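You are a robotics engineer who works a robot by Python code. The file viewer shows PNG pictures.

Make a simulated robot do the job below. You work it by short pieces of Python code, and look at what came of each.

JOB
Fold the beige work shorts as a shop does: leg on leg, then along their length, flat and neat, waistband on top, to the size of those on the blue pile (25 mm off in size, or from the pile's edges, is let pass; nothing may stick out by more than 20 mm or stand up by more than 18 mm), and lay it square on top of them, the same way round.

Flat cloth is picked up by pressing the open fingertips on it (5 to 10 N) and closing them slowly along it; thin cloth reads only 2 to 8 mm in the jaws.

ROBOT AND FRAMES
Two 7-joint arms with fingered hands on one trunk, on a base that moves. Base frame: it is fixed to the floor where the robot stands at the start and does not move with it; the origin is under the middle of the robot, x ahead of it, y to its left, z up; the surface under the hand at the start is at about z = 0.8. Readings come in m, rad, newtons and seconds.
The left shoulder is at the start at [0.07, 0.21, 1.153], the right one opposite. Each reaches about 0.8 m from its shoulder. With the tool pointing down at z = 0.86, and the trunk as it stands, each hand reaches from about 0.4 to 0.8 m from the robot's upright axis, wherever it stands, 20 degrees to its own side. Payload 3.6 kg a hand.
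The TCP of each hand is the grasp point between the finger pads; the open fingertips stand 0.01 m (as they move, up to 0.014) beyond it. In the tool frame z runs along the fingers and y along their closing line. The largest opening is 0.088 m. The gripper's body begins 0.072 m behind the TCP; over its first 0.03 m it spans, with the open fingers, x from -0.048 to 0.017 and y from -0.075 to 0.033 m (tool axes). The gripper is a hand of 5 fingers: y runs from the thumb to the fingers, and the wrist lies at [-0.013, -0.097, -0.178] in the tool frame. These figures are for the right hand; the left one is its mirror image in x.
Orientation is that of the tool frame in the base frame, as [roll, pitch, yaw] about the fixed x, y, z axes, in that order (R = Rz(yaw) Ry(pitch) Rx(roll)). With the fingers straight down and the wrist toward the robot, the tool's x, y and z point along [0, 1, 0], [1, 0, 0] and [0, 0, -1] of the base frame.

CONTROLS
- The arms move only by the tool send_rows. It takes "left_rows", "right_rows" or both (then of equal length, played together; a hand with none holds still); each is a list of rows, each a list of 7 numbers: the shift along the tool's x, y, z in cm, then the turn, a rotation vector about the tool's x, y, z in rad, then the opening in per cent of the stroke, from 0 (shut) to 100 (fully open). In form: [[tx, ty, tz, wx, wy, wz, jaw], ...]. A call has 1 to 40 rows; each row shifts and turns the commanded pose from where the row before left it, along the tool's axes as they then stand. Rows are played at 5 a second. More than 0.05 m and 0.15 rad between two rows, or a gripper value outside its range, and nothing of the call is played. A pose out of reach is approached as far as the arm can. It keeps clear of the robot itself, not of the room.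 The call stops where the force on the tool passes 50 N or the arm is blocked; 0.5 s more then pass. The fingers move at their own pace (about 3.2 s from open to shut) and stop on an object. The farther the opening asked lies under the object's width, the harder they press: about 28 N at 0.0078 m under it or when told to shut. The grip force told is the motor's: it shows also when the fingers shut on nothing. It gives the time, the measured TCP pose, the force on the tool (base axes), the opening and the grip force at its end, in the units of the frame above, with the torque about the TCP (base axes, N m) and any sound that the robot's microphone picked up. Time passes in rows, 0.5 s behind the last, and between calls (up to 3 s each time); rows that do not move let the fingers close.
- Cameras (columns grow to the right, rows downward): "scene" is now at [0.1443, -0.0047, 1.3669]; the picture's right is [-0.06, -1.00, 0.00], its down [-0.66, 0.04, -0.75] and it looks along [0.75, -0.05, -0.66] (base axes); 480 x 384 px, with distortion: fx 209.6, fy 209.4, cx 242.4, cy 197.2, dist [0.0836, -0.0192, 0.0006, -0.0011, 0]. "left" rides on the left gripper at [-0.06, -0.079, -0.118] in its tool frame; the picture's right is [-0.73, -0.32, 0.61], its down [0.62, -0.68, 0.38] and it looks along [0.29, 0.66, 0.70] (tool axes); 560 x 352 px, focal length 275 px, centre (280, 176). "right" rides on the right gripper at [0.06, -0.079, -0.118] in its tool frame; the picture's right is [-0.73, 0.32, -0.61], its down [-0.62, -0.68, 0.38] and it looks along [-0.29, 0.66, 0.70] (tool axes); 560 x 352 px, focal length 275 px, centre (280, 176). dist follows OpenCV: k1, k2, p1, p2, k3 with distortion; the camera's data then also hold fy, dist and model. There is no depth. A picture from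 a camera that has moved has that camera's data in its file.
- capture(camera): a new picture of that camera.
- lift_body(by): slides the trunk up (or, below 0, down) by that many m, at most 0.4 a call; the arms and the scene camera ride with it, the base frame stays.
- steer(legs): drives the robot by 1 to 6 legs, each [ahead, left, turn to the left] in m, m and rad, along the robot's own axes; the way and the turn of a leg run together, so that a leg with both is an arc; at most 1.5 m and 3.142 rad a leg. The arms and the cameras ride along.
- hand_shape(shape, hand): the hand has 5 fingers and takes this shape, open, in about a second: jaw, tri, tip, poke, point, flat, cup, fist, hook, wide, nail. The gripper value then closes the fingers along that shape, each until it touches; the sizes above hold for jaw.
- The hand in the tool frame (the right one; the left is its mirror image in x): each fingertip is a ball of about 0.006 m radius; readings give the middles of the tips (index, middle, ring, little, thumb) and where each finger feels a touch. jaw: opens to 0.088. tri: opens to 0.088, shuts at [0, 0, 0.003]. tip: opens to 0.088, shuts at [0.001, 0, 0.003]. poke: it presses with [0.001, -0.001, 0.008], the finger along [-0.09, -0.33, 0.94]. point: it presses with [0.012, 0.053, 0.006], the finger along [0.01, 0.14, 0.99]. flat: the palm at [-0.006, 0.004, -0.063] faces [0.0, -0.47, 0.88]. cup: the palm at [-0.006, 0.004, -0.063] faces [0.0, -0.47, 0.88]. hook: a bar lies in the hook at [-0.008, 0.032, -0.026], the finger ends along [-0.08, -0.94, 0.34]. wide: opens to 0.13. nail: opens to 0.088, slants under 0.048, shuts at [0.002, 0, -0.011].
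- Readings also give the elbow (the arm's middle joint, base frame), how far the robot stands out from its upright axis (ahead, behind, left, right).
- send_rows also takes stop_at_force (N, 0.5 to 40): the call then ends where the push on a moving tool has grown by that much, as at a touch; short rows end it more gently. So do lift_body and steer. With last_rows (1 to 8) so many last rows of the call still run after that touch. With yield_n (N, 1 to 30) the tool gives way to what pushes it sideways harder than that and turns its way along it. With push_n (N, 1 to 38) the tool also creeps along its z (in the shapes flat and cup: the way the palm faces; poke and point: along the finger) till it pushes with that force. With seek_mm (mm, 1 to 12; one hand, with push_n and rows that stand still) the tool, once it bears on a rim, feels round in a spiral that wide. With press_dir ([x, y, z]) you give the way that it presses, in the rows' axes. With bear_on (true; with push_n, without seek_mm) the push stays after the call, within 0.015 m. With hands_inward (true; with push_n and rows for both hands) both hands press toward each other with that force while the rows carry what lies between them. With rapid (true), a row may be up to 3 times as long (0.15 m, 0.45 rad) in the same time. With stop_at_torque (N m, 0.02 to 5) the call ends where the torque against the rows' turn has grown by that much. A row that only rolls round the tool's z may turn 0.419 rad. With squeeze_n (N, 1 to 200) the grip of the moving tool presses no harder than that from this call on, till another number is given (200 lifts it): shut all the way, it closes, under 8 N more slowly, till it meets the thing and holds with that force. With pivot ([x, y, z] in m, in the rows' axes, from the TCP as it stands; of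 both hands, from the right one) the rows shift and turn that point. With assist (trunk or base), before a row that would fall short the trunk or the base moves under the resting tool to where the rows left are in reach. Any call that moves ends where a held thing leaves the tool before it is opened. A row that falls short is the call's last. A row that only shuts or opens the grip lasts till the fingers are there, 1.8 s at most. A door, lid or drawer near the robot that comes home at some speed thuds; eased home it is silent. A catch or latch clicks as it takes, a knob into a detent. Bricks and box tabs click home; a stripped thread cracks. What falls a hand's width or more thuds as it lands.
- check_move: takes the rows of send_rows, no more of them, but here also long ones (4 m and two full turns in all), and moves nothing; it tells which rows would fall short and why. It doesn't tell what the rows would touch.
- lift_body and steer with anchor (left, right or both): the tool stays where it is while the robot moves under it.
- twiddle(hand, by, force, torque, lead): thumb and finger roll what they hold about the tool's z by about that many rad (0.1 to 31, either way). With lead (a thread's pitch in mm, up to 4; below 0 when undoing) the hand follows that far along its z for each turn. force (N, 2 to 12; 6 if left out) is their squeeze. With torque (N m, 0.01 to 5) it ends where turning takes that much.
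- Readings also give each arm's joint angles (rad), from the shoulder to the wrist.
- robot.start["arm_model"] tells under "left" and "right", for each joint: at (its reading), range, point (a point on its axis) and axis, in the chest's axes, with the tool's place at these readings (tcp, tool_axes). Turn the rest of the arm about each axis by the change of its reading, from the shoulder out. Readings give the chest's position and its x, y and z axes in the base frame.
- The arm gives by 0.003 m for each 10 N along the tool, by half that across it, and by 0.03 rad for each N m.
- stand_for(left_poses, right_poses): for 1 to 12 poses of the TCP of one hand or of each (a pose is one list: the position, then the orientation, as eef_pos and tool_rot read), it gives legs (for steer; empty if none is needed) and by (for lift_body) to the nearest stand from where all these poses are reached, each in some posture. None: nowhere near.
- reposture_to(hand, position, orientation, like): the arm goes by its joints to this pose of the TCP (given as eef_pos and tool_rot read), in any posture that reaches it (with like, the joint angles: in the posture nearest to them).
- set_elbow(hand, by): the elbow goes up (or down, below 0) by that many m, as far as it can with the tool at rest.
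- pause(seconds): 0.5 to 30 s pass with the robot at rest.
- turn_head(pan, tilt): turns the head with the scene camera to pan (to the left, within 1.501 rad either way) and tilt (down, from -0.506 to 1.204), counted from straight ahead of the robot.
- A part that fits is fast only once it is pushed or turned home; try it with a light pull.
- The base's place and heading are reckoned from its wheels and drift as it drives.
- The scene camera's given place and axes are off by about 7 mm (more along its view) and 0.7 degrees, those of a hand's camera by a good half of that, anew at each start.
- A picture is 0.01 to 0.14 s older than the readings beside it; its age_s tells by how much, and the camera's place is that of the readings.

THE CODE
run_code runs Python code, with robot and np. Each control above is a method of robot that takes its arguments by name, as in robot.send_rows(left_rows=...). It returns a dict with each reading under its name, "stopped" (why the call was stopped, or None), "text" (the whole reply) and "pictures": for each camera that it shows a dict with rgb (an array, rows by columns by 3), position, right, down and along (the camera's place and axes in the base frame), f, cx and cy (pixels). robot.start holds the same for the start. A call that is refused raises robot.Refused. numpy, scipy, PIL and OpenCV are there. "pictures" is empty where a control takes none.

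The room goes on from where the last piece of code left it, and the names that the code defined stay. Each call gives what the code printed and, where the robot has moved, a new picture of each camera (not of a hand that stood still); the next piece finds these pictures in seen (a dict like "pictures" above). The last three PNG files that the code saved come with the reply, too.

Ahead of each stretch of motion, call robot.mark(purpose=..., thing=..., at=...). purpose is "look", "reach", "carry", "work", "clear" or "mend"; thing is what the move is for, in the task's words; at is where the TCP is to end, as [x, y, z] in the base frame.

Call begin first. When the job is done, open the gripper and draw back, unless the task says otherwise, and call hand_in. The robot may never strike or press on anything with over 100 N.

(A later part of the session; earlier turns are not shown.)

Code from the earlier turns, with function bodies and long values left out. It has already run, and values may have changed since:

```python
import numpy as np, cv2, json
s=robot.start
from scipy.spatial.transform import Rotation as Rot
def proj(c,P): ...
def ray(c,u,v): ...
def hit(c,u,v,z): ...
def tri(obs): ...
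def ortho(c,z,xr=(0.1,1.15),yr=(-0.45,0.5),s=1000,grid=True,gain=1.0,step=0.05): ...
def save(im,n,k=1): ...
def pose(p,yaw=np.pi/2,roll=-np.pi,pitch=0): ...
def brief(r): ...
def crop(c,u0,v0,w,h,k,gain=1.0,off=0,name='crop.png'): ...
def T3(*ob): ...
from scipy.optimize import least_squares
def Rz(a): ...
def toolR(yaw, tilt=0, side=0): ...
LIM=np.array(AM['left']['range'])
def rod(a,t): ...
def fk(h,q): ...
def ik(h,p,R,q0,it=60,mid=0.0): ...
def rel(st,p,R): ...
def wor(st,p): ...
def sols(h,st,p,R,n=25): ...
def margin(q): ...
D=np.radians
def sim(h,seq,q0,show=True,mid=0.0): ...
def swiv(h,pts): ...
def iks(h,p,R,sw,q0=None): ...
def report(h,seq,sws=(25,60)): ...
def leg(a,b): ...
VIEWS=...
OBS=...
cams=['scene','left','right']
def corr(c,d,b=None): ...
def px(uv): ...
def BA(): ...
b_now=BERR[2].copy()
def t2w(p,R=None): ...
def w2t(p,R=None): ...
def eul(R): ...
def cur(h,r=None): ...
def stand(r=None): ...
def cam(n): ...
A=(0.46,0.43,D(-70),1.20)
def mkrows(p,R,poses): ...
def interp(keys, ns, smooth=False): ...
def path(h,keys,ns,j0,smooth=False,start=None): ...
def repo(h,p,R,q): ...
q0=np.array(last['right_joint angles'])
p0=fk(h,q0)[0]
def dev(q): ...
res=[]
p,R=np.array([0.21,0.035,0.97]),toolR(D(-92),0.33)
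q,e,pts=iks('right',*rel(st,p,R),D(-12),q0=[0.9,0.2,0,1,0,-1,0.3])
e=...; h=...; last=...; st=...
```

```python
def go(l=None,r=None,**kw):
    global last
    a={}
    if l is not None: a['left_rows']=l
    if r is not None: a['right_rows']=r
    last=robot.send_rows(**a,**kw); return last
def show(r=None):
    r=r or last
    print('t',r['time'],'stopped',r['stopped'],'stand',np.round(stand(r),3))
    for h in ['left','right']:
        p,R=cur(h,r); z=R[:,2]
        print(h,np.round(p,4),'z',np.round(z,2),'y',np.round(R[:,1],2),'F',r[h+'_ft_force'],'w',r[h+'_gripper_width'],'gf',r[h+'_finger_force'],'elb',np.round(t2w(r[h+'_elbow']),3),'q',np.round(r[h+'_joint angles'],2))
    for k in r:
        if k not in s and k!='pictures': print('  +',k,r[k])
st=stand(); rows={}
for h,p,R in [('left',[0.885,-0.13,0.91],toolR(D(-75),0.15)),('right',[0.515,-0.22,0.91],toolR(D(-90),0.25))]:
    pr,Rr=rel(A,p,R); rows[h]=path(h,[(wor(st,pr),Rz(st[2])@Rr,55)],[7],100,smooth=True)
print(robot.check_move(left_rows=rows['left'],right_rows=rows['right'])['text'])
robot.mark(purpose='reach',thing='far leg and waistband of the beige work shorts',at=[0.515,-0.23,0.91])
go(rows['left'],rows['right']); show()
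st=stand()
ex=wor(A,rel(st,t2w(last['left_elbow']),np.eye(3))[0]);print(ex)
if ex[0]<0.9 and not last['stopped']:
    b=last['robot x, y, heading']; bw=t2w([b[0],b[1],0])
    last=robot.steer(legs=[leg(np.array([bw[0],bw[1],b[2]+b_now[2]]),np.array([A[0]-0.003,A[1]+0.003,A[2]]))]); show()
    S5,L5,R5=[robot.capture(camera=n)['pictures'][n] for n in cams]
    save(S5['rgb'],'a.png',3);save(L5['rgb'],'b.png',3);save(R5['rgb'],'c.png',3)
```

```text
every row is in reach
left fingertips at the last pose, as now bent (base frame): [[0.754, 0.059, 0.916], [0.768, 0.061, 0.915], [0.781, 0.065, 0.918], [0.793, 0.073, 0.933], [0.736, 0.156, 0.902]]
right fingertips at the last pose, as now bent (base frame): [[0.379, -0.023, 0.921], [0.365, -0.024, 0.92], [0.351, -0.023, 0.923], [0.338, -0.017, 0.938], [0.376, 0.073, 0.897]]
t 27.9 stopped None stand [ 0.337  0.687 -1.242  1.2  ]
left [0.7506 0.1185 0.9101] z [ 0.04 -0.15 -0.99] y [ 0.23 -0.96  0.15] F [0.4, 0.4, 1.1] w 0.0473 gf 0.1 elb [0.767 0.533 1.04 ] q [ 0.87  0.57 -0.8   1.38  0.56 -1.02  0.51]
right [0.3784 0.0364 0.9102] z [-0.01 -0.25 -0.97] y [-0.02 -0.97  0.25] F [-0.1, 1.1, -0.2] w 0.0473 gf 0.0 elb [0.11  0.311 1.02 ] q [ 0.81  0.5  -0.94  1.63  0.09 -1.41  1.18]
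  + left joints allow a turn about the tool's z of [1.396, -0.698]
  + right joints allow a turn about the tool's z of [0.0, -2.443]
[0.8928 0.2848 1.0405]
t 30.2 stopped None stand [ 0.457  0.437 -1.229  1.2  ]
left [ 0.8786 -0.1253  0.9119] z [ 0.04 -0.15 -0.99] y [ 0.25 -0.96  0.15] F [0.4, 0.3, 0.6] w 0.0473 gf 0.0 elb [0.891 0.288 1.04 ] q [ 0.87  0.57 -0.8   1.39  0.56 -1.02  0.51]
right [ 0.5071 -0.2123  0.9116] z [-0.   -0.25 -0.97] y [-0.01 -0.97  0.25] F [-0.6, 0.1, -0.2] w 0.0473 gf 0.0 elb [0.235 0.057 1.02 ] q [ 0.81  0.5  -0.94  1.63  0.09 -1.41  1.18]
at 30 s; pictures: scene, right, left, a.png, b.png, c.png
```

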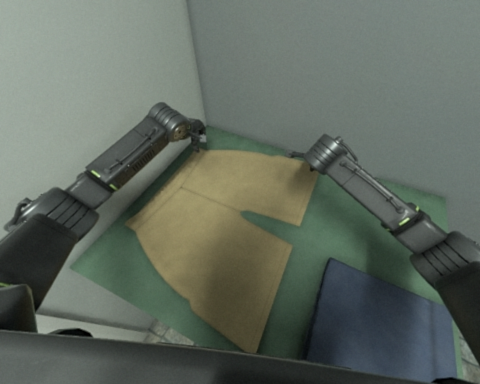

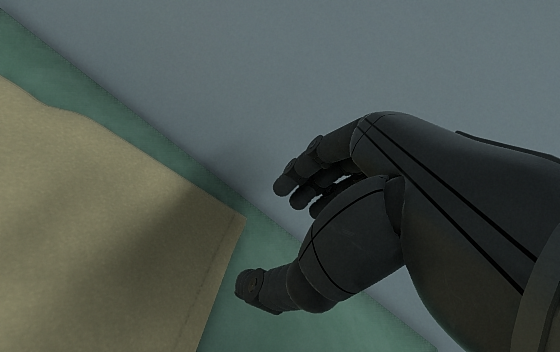

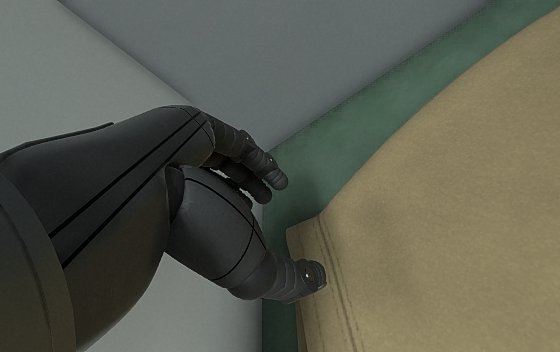

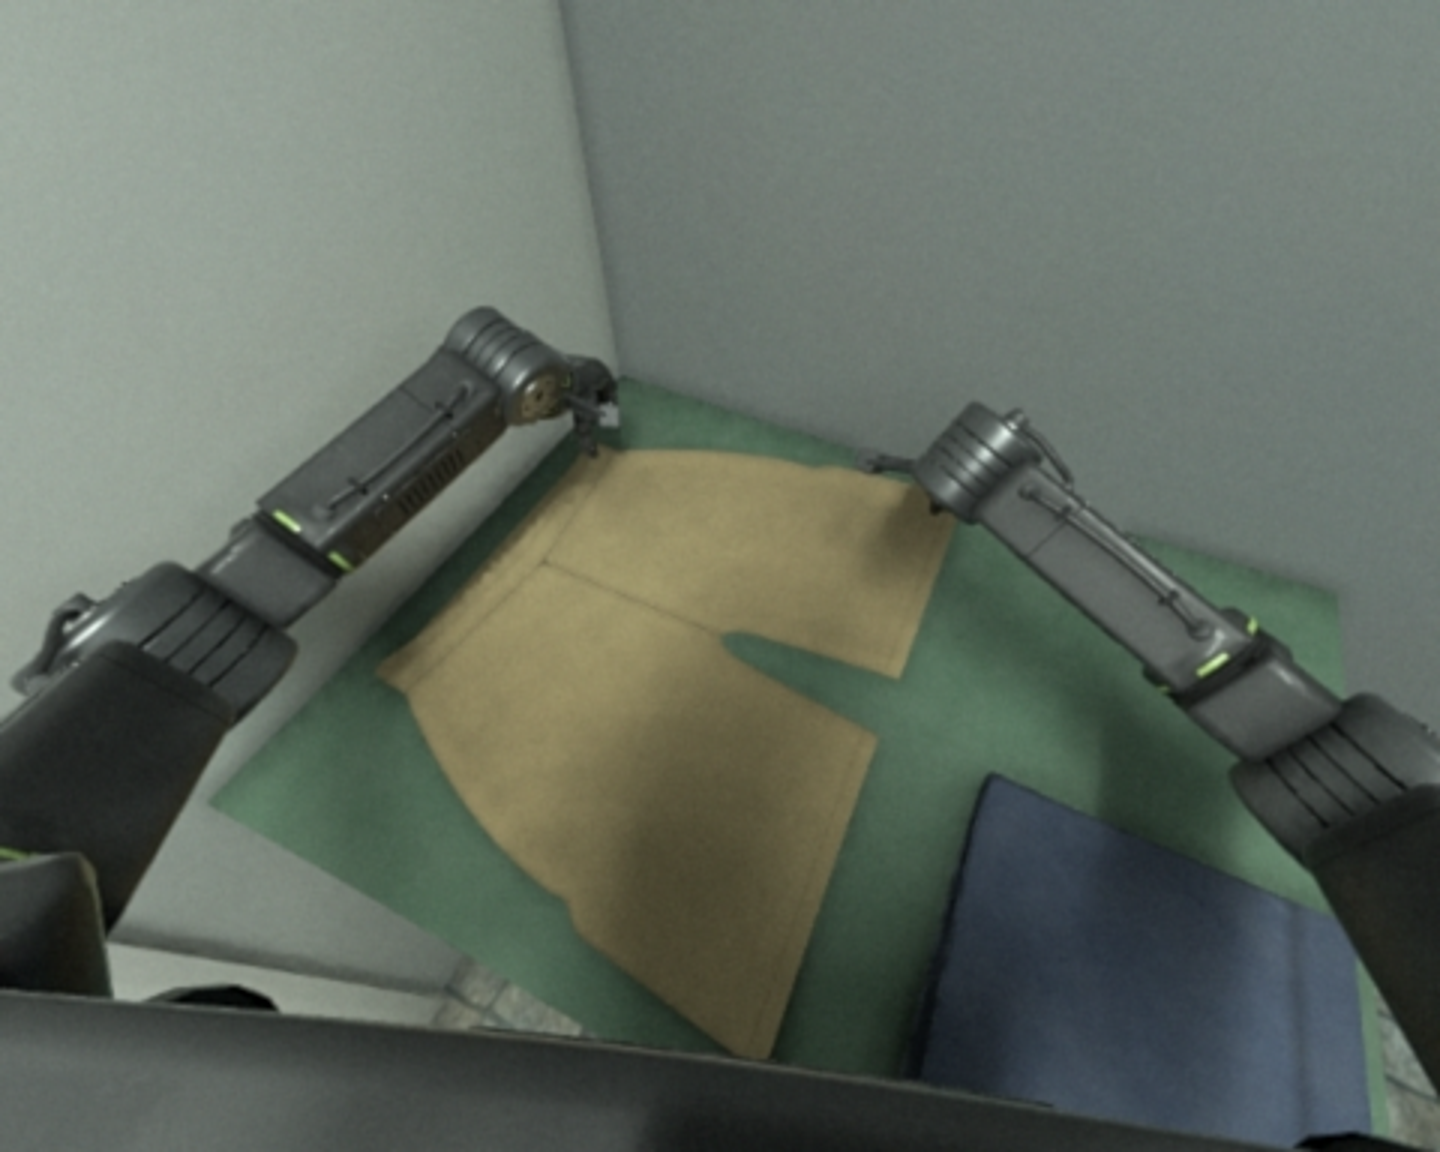

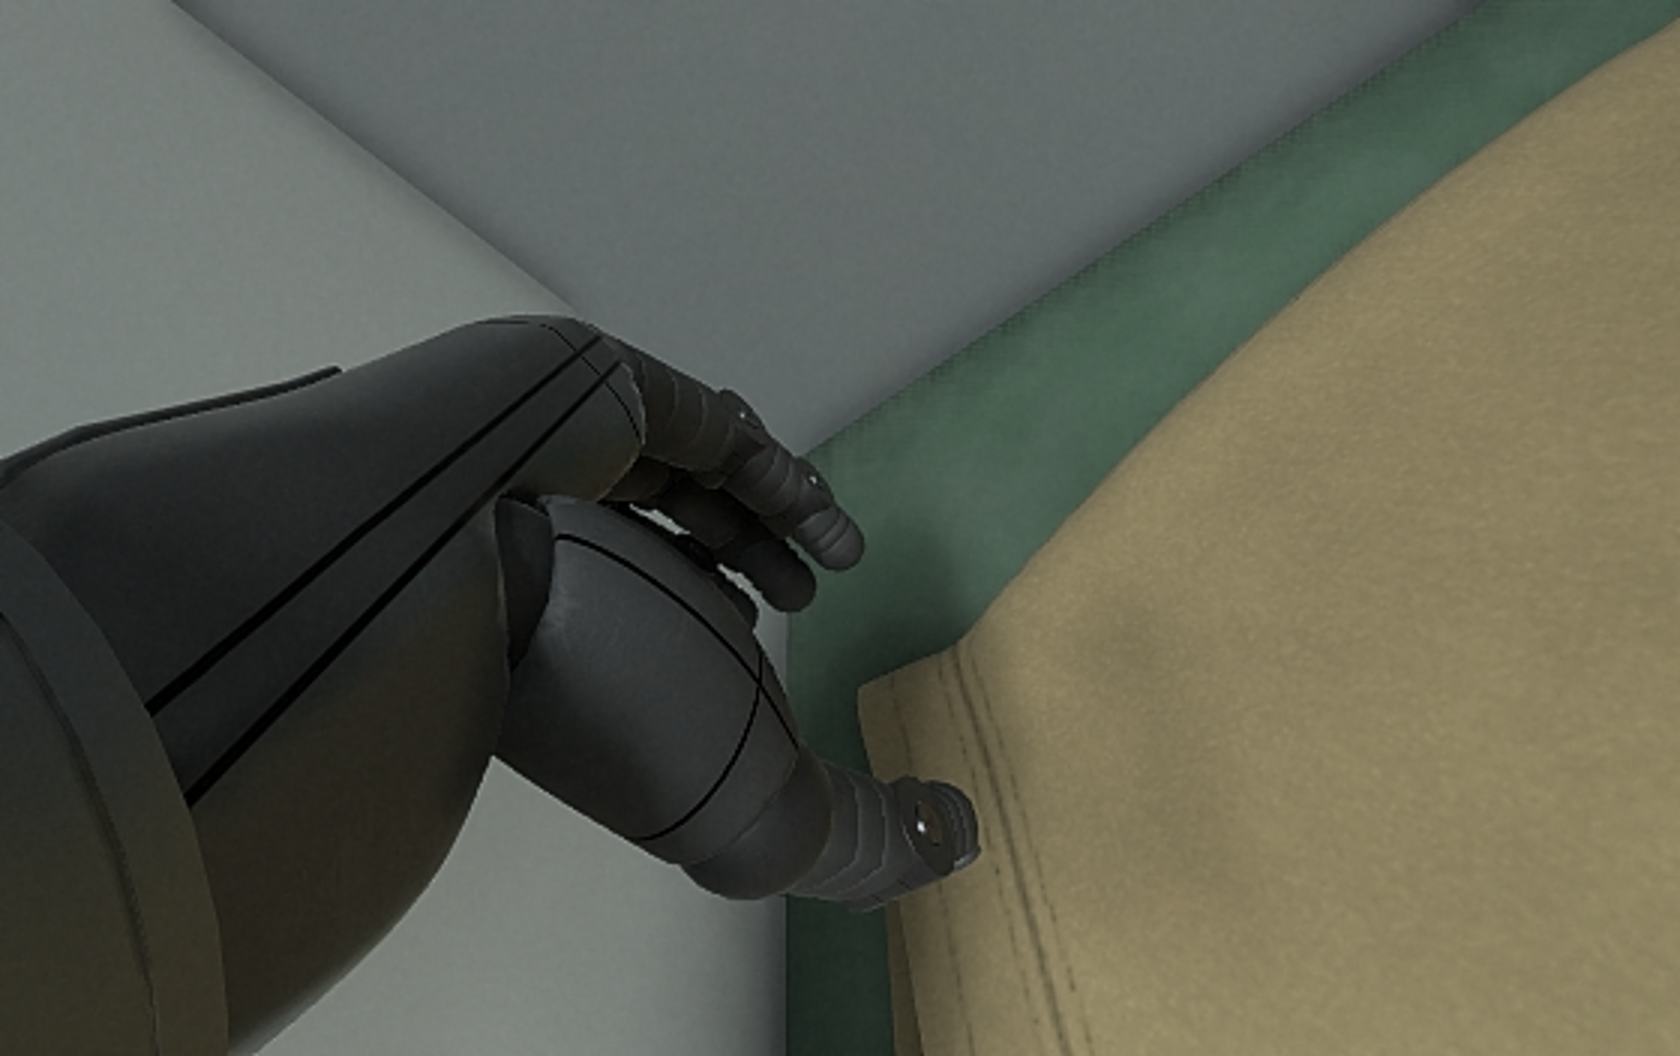

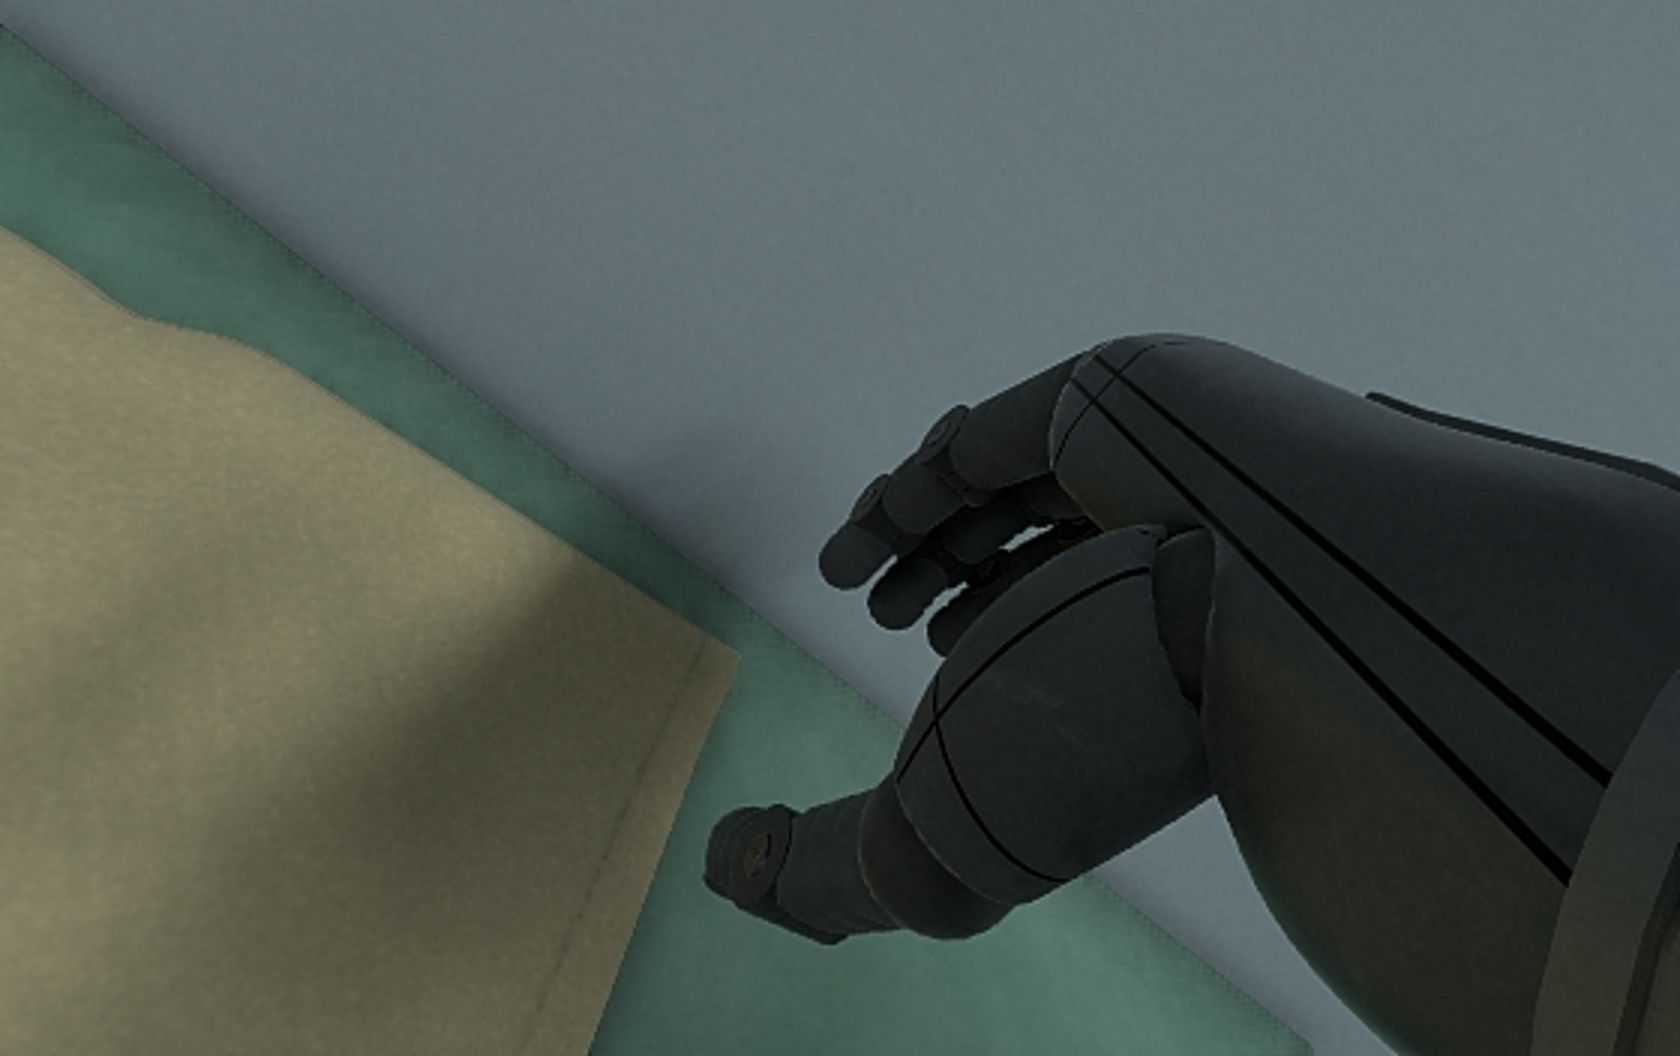

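```python
VIEWS.update(S5=(S5,'scene',3),L5=(L5,'left',3),R5=(R5,'right',3))
for n,k,uv in [('crotch','S5',(722,636)),('T','S5',(545,562)),('wl','S5',(375,672)),('hLi','S5',(878,739)),('hRi','S5',(900,679)),('tFR','S5',(622,377)),('tFL','S5',(208,802)),('tNR','S5',(1337,591)),('pFR','S5',(991,773)),
   ('wr','L5',(858,690)),('hRo','R5',(740,655)),('tNR','R5',(1313,1047))]: OBS[n][k]=uv
CAL,BERR,PT=BA(); b_now=BERR[3].copy(); show()
cl=corr(L5,CAL[1],b_now);cr_=corr(R5,CAL[2],b_now)
for uv in [(858,690),(965,638),(1100,485),(1300,298),(1600,68)]: print('L',hit(cl,*px(uv),0.808))
for uv in [(740,655),(560,535),(255,347),(145,318)]: print('R',hit(cr_,*px(uv),0.808))
for uv in [(0,22),(720,585),(1313,1047)]: print('wall',hit(cr_,*px(uv),0.80))
print('wall x',hit(cl,*px((788,900)),0.8))
print(last['right_fingertips'])
```

```text
rms 0.3738224302550951
[[ 0.0004  0.0037  0.0041 -0.002   0.0032 -0.0051]
 [-0.0007  0.0029  0.0003  0.0003  0.0051  0.0002]
 [-0.0001  0.0004  0.0014  0.0001  0.0037  0.0001]]
[[ 0.      0.      0.    ]
 [-0.0028  0.002   0.0041]
 [ 0.0029  0.0123 -0.0021]
 [ 0.0056  0.0086 -0.001 ]]
crotch [ 0.6671 -0.0012  0.8054]
T [ 0.8929 -0.0011  0.8078]
wl [0.9554 0.1884 0.8197]
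wr [ 0.9569 -0.1958  0.8124]
hLi [0.4797 0.0345 0.8057]
hRi [ 0.4796 -0.036   0.8048]
hLo [0.4804 0.3114 0.8108]
hRo [ 0.481  -0.3161  0.8086]
tFR [ 1.0001 -0.3485  0.801 ]
tFL [1.0008 0.3451 0.8009]
tNL [0.088  0.3439 0.801 ]
tNR [ 0.0869 -0.3471  0.8018]
pFR [0.3791 0.0368 0.83  ]
pFL [0.3795 0.3073 0.8286]
pNR [0.1165 0.0304 0.827 ]
pNL [0.1141 0.2174 0.8262]
pH1 [0.1966 0.3351 0.823 ]
t 30.2 stopped None stand [ 0.459  0.434 -1.228  1.2  ]
left [ 0.8812 -0.1281  0.9119] z [ 0.04 -0.15 -0.99] y [ 0.25 -0.96  0.15] F [0.4, 0.3, 0.6] w 0.0473 gf 0.0 elb [0.893 0.286 1.04 ] q [ 0.87  0.57 -0.8   1.39  0.56 -1.02  0.51]
right [ 0.5098 -0.2153  0.9116] z [-0.   -0.25 -0.97] y [-0.01 -0.97  0.25] F [-0.6, 0.1, -0.2] w 0.0473 gf 0.0 elb [0.238 0.053 1.02 ] q [ 0.81  0.5  -0.94  1.63  0.09 -1.41  1.18]
L [ 0.9601 -0.199   0.808 ]
L [ 0.9138 -0.1997  0.808 ]
L [ 0.8554 -0.2321  0.808 ]
L [ 0.7794 -0.262   0.808 ]
L [ 0.6908 -0.2822  0.808 ]
R [ 0.4808 -0.3167  0.808 ]
R [ 0.5552 -0.3109  0.808 ]
R [ 0.6509 -0.2986  0.808 ]
R [ 0.6699 -0.2844  0.808 ]
wall [ 0.767  -0.3499  0.8   ]
wall [ 0.4954 -0.3492  0.8   ]
wall [ 0.0825 -0.3491  0.8   ]
wall x [ 1.0018 -0.1384  0.8   ]
[[0.0052, 0.03, 0.003], [-0.009, 0.0298, 0.0034], [-0.0229, 0.0312, -0.0003], [-0.0352, 0.0326, -0.0103], [-0.0007, -0.0301, 0.0032]]
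at 30 s; pictures: none, as the robot has not moved
```

```python
GL=np.array([0.903,-0.166,0.818]);GR=np.array([0.517,-0.281,0.818])
RL=toolR(D(-80));RR=toolR(D(-90))
l=path('left',[(GL+[-0.003,0.005,0.03],RL,55),(GL,RL,55)],[4,3],55)
r_=path('right',[(GR+[0,0.012,0.03],toolR(D(-90),0.05),55),(GR,RR,55)],[4,3],55)
ck=robot.check_move(left_rows=l,right_rows=r_)['text'];print(ck)
if ck.startswith('every'):
    robot.mark(purpose='reach',thing='far side edge of the beige work shorts',at=list(w2t(GR)))
    go(l,r_); show()
    still=lambda n,j:[[0,0,0,0,0,0,j]]*n
    go(still(6,55),still(6,55),push_n=6); show(); print(last['text'])
```

```text
every row is in reach
left fingertips at the last pose, as now bent (base frame): [[0.899, -0.206, 0.814], [0.913, -0.203, 0.814], [0.926, -0.202, 0.817], [0.938, -0.201, 0.827], [0.893, -0.146, 0.814]]
right fingertips at the last pose, as now bent (base frame): [[0.518, -0.321, 0.814], [0.504, -0.321, 0.814], [0.49, -0.322, 0.817], [0.478, -0.323, 0.827], [0.513, -0.261, 0.814]]
t 32.9 stopped None stand [ 0.461  0.432 -1.228  1.2  ]
left [ 0.9036 -0.1682  0.8165] z [-0.  0. -1.] y [ 0.17 -0.98 -0.  ] F [0.4, 0.5, 1.0] w 0.0473 gf 0.1 elb [0.829 0.21  1.061] q [ 1.03  0.27 -0.83  0.58  0.82 -0.77  0.01]
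right [ 0.5181 -0.2832  0.8165] z [-0.  0. -1.] y [ 0. -1. -0.] F [-0.3, -0.2, -0.3] w 0.0473 gf 0.0 elb [0.319 0.039 1.037] q [ 0.94  0.26 -0.9   0.87  0.31 -1.06  0.92]
  + left joints allow a turn about the tool's z of [0.175, -0.873]
  + right joints allow a turn about the tool's z of [0.524, -0.873]
t 34.7 stopped None stand [ 0.46   0.434 -1.228  1.2  ]
left [ 0.9033 -0.1678  0.8115] z [ 0. -0. -1.] y [ 0.18 -0.98  0.  ] F [-0.8, -0.3, 6.8] w 0.0481 gf 0.0 elb [0.824 0.206 1.061] q [ 1.03  0.25 -0.82  0.54  0.83 -0.74 -0.02]
right [ 0.518  -0.283   0.8106] z [-0. -0. -1.] y [ 0. -1.  0.] F [-0.7, -0.8, 5.0] w 0.0481 gf 0.1 elb [0.323 0.04  1.037] q [ 0.95  0.24 -0.9   0.83  0.31 -1.03  0.92]
  + left_mean force [0.1, -0.13, 3.45]
  + right_mean force [-0.55, -0.3, 3.27]
  + left joints allow a turn about the tool's z of [0.0, -0.698]
  + right joints allow a turn about the tool's z of [0.524, -0.873]
time: 34.7
left_eef_pos: [0.8979, -0.1755, 0.8115]
left_tool_rot: [3.14, 0.0, 0.178]
left_ft_force: [-0.8, -0.3, 6.8]
left_mean force: [0.1, -0.13, 3.45]
left_wrist_torque: [-0.09, -0.04, -0.02]
left_gripper_width: 0.0481
left_finger_force: 0.0
left_shape: jaw
left_fingertips: [[-0.0044, 0.0302, 0.0028], [0.009, 0.0295, 0.0025], [0.0229, 0.0307, 0.0004], [0.0356, 0.0318, -0.0096], [-0.0003, -0.0308, 0.001]]
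left_joint angles: [1.031, 0.25, -0.822, 0.538, 0.827, -0.744, -0.021]
left_elbow: [0.818, 0.198, 1.061]
right_eef_pos: [0.5127, -0.2911, 0.8106]
right_tool_rot: [-3.142, 0.002, 0.002]
right_ft_force: [-0.7, -0.8, 5.0]
right_mean force: [-0.55, -0.3, 3.27]
right_wrist_torque: [0.09, -0.08, 0.05]
right_gripper_width: 0.0481
right_finger_force: 0.1
right_shape: jaw
right_fingertips: [[0.0052, 0.03, 0.003], [-0.009, 0.0298, 0.0034], [-0.0229, 0.0312, -0.0003], [-0.0352, 0.0326, -0.0103], [-0.0006, -0.0303, 0.0018]]
right_joint angles: [0.946, 0.243, -0.899, 0.826, 0.309, -1.033, 0.916]
right_elbow: [0.317, 0.032, 1.037]
left joints allow a turn about the tool's z of: [0.0, -0.698]
right joints allow a turn about the tool's z of: [0.524, -0.873]
trunk travel left (down, up): [-0.735, 0.205]
robot x, y, heading: [0.4524, 0.4285, -1.227]
stands out: [0.78, 0.27, 0.34, 0.34]
chest position: [0.4535, 0.4256, 1.1996]
chest axes: [[0.3392, -0.9407, -0.0018], [0.9407, 0.3392, 0.0001], [0.0005, -0.0018, 1.0]]
head pan, tilt: [0.098, 0.951]
at 35 s; pictures: scene, right, left
```

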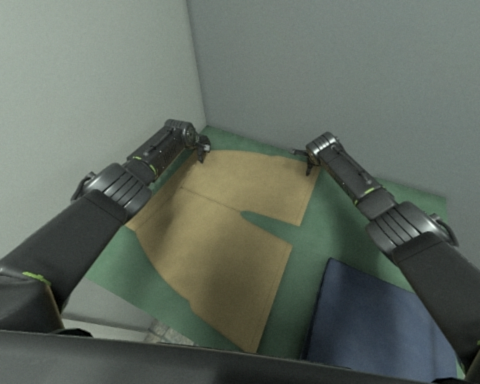

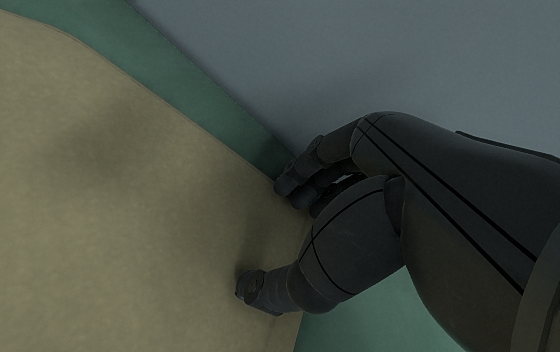

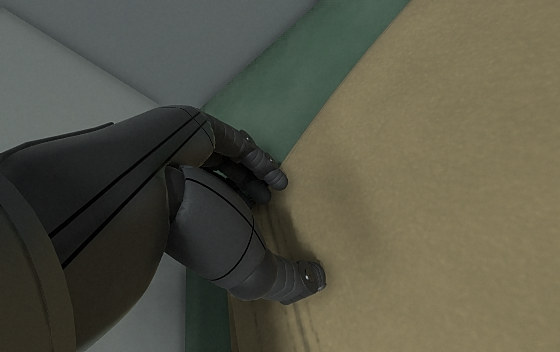

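```python
def closerows(j0,shift,n=13,tail=3):
    return [[0,-shift*100/n,0,0,0,0,max(0,j0*(1-(i+1)/n))] for i in range(n)]+[[0,0,0,0,0,0,0]]*tail
robot.mark(purpose='work',thing='pinch the far side edge of the beige work shorts',at=list(w2t([0.518,-0.263,0.811])))
go(closerows(55,0.019),closerows(55,0.019),push_n=7); show()
print(last['left_fingertips'],last['right_fingertips'])
def pics(ns=('left','right'),k=2.5,gain=1.3):
    global CS
    CS={n:cam(n) for n in cams}
    for n in ns: save(np.clip(CS[n]['rgb']*float(gain),0,255).astype(np.uint8),n+'.png',k if n!='scene' else 3)
pics()
```

```text
t 38.6 stopped None stand [ 0.46   0.434 -1.228  1.2  ]
left [ 0.8998 -0.1486  0.8118] z [ 0. -0. -1.] y [ 0.17 -0.98  0.  ] F [-0.1, -1.7, 7.8] w 0.0076 gf 28.0 elb [0.846 0.235 1.042] q [ 0.94  0.35 -0.83  0.79  0.76 -0.81  0.11]
right [ 0.5185 -0.2636  0.8101] z [ 0.   -0.01 -1.  ] y [ 0.   -1.    0.01] F [0.0, -0.7, 6.5] w 0.0094 gf 28.2 elb [0.306 0.047 1.024] q [ 0.89  0.29 -0.9   0.98  0.28 -1.1   0.97]
  + left_mean force [-0.47, -1.69, 7.68]
  + right_mean force [-1.0, -1.56, 7.55]
  + left joints allow a turn about the tool's z of [0.349, -1.047]
  + right joints allow a turn about the tool's z of [0.698, -1.222]
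[[-0.0061, 0.0112, 0.0028], [0.0095, 0.0105, 0.0015], [0.0225, 0.0084, 0.0009], [0.0357, 0.0076, -0.0103], [-0.0004, 0.0065, -0.0028]] [[0.0066, 0.0117, 0.0025], [-0.0104, 0.0112, 0.0025], [-0.0227, 0.0076, 0.0005], [-0.0361, 0.0081, -0.0098], [0.0015, 0.001, -0.0019]]
at 39 s; pictures: scene, right, left, left.png, right.png
```

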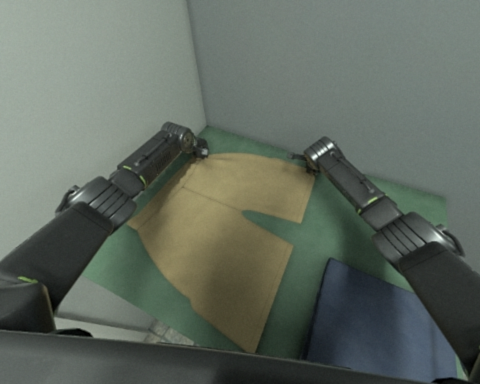

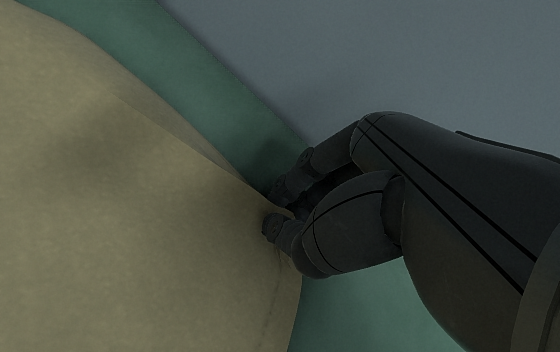

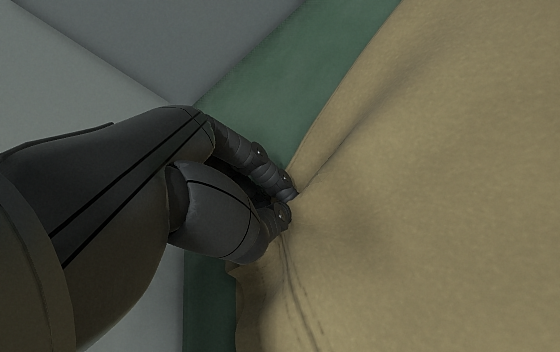

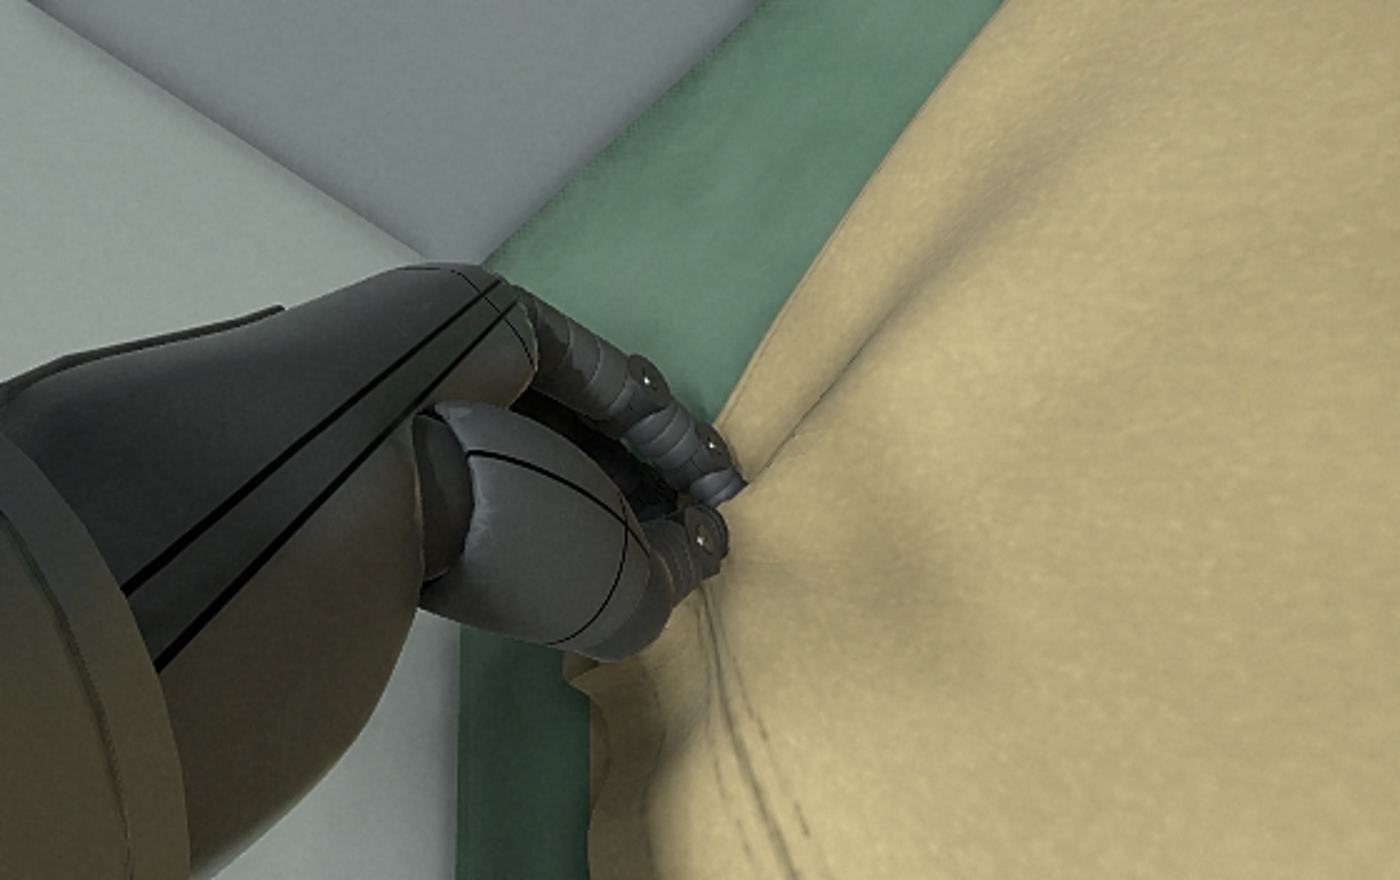

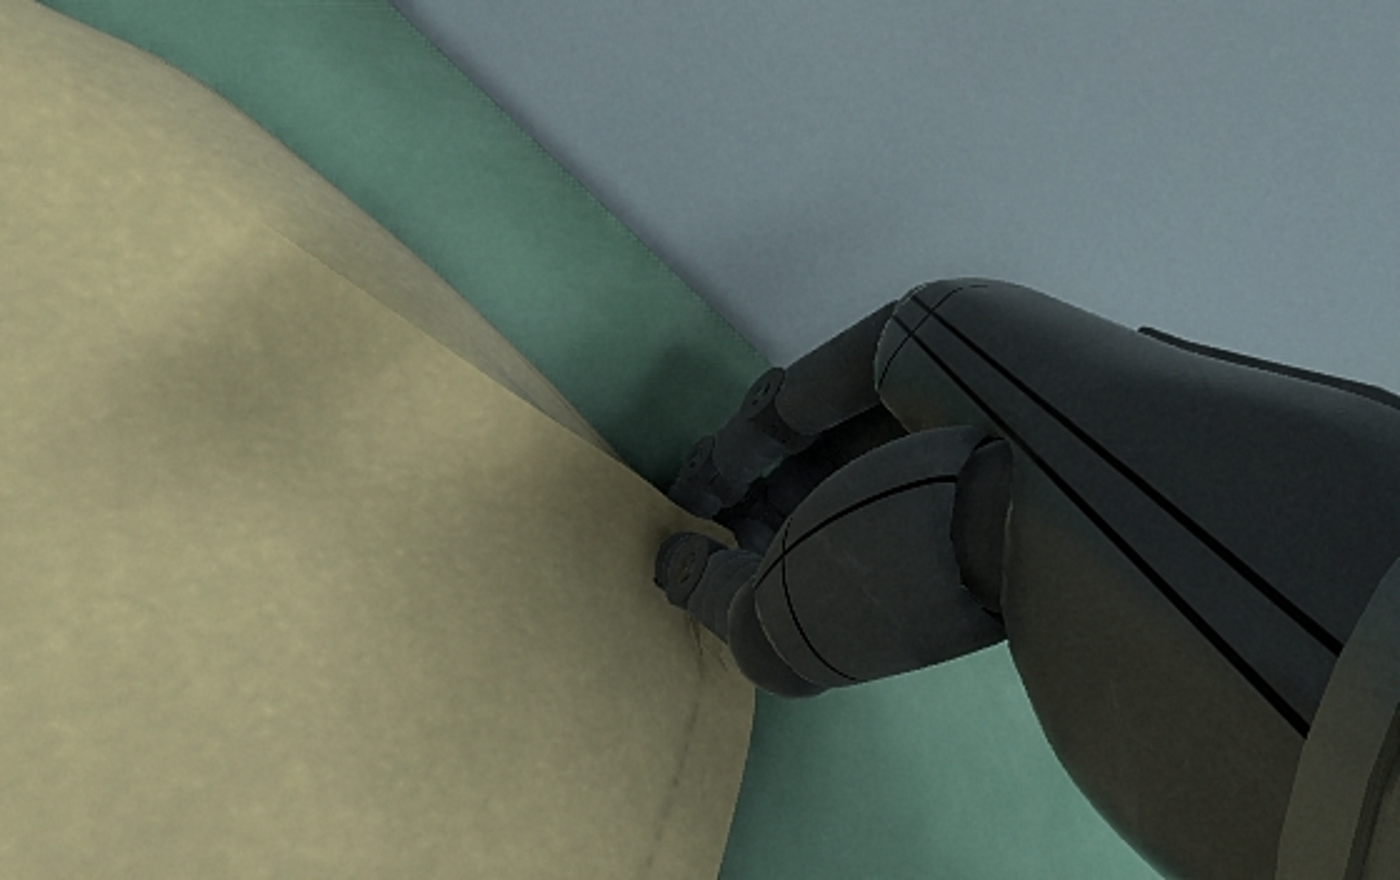

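```python
def ik3(h,p,R,q3,q0):
    def f(q):
        pp,RR,pts,_=fk(h,q)
        return np.r_[p-pp,0.3*Rot.from_matrix(R@RR.T).as_rotvec(),0.01*(q[2]-q3)]
    r=least_squares(f,np.clip(q0,LIM[:,0]+.02,LIM[:,1]-.02),bounds=(LIM[:,0]+.005,LIM[:,1]-.005),max_nfev=60)
    return r.x,np.linalg.norm(r.fun[:6]),fk(h,r.x)[2]
def pred(h,st,p,R,q3=None):
    q0=np.array(last[h+'_joint angles']); q,e,pts=ik3(h,*rel(st,p,R),q0[2] if q3 is None else q3,q0); w=wor(st,pts)
    print(h[0],np.round(p,3),'e %.3f'%e,'q',np.round(q,2),'elb',np.round(w[3],3),'wr',np.round(w[5],3),'wr rel',np.round(pts[5],2))
st=stand()
for p,yw,tl in [([0.9,-0.149,0.812],-80,0),([0.9,-0.115,0.87],-76,0.15),([0.9,-0.09,0.905],-72,0.2),([0.9,-0.09,0.905],-72,0.4),([0.9,-0.06,0.93],-68,0.4)]:
    pred('left',st,np.array(p),toolR(D(yw),tl));pred('left',st,np.array(p),toolR(D(yw),tl),-0.2)
for p,yw,tl in [([0.518,-0.20,0.91],-88,0.35),([0.518,-0.15,0.98],-85,0.65),([0.518,-0.1,1.03],-80,0.9),([0.518,-0.1,1.03],-80,1.1)]:
    pred('right',st,np.array(p),toolR(D(yw),tl))
```

```text
l [ 0.9   -0.149  0.812] e 0.000 q [ 0.95  0.34 -0.83  0.74  0.78 -0.8   0.09] elb [0.842 0.231 1.045] wr [ 0.896 -0.051  0.99 ] wr rel [ 0.6   0.25 -0.21]
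l [ 0.9   -0.149  0.812] e 0.000 q [ 0.84  0.14 -0.2   0.74  0.35 -0.93 -0.18] elb [0.799 0.223 1.019] wr [ 0.896 -0.052  0.99 ] wr rel [ 0.6   0.25 -0.21]
l [ 0.9   -0.115  0.87 ] e 0.000 q [ 0.81  0.6  -0.83  1.31  0.59 -0.89  0.48] elb [0.895 0.299 1.033] wr [0.883 0.007 1.031] wr rel [ 0.54  0.25 -0.17]
l [ 0.9   -0.115  0.87 ] e 0.000 q [ 0.6   0.26 -0.2   1.31  0.31 -1.08  0.03] elb [0.812 0.284 0.971] wr [0.883 0.007 1.031] wr rel [ 0.54  0.25 -0.17]
l [ 0.9   -0.09   0.905] e 0.000 q [ 0.78  0.71 -0.83  1.55  0.51 -0.99  0.67] elb [0.916 0.326 1.04 ] wr [0.872 0.038 1.06 ] wr rel [ 0.51  0.25 -0.14]
l [ 0.9   -0.09   0.905] e 0.000 q [ 0.53  0.31 -0.2   1.55  0.27 -1.17  0.17] elb [0.822 0.309 0.961] wr [0.872 0.038 1.06 ] wr rel [ 0.51  0.25 -0.14]
l [ 0.9   -0.09   0.905] e 0.000 q [ 0.68  0.76 -0.83  1.63  0.25 -0.82  0.87] elb [0.919 0.352 1.029] wr [0.863 0.065 1.031] wr rel [ 0.48  0.26 -0.17]
l [ 0.9   -0.09   0.905] e 0.000 q [ 0.41  0.34 -0.2   1.63  0.21 -0.94  0.23] elb [0.819 0.341 0.945] wr [0.863 0.065 1.031] wr rel [ 0.48  0.26 -0.17]
l [ 0.9  -0.06  0.93] e 0.000 q [ 0.67  0.85 -0.83  1.81  0.23 -0.96  0.98] elb [0.934 0.372 1.041] wr [0.852 0.092 1.056] wr rel [ 0.45  0.25 -0.14]
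l [ 0.9  -0.06  0.93] e 0.000 q [ 0.36  0.4  -0.2   1.81  0.16 -1.06  0.35] elb [0.829 0.361 0.943] wr [0.852 0.092 1.056] wr rel [ 0.45  0.25 -0.14]
r [ 0.518 -0.2    0.91 ] e 0.000 q [ 0.71  0.48 -0.9   1.7  -0.07 -1.38  1.17] elb [0.237 0.072 0.998] wr [ 0.5   -0.049  1.044] wr rel [ 0.47 -0.12 -0.16]
r [ 0.518 -0.15   0.98 ] e 0.000 q [ 0.5   0.45 -0.78  2.03 -0.45 -1.41  1.06] elb [0.228 0.115 0.96 ] wr [0.489 0.033 1.063] wr rel [ 0.39 -0.11 -0.14]
r [ 0.518 -0.1    1.03 ] e 0.000 q [ 0.46  0.55 -0.9   2.25 -0.68 -1.39  1.13] elb [0.198 0.123 0.963] wr [0.471 0.094 1.065] wr rel [ 0.32 -0.1  -0.13]
r [ 0.518 -0.1    1.03 ] e 0.000 q [ 0.35  0.54 -0.9   2.18 -0.99 -1.24  1.27] elb [0.192 0.148 0.948] wr [0.47  0.097 1.024] wr rel [ 0.32 -0.1  -0.18]
at 39 s; pictures: none, as the robot has not moved
```

```python
l=path('left',[(np.array([0.90,-0.143,0.83]),toolR(D(-79),0.03),0),(np.array([0.90,-0.115,0.87]),toolR(D(-76),0.15),0)],[3,5],0)
r_=path('right',[(np.array([0.518,-0.252,0.84]),toolR(D(-90),0.08),0),(np.array([0.518,-0.20,0.915]),toolR(D(-88),0.45),0)],[3,5],0)
ck=robot.check_move(left_rows=l,right_rows=r_)['text'];print(ck[:200])
if ck.startswith('every'):
    robot.mark(purpose='work',thing='fold the beige work shorts leg on leg',at=list(w2t([0.518,0.26,0.83])))
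    go(l,r_); show(); pics(cams)
```

```text
every row is in reach
left fingertips at the last pose, as now bent (base frame): [[0.891, -0.135, 0.864], [0.908, -0.131, 0.865], [0.919, -0.124, 0.865], [0.932, -0.12, 0.876], [0.897, -0.128, 0.869]
t 41.9 stopped None stand [ 0.46   0.432 -1.228  1.2  ]
left [ 0.901 -0.115  0.865] z [ 0.03 -0.14 -0.99] y [ 0.24 -0.96  0.14] F [-0.7, 0.2, 0.0] w 0.0052 gf 28.4 elb [0.891 0.302 1.024] q [ 0.78  0.58 -0.77  1.33  0.57 -0.91  0.44]
right [ 0.5172 -0.2001  0.9112] z [ 0.01 -0.43 -0.9 ] y [ 0.03 -0.9   0.43] F [0.6, 0.0, -0.6] w 0.0074 gf 28.4 elb [0.227 0.072 1.   ] q [ 0.71  0.52 -0.97  1.74 -0.17 -1.37  1.26]
  + left joints allow a turn about the tool's z of [1.222, -0.873]
  + right joints allow a turn about the tool's z of [0.524, -4.014]
at 42 s; pictures: scene, right, left, scene.png, left.png, right.png
```

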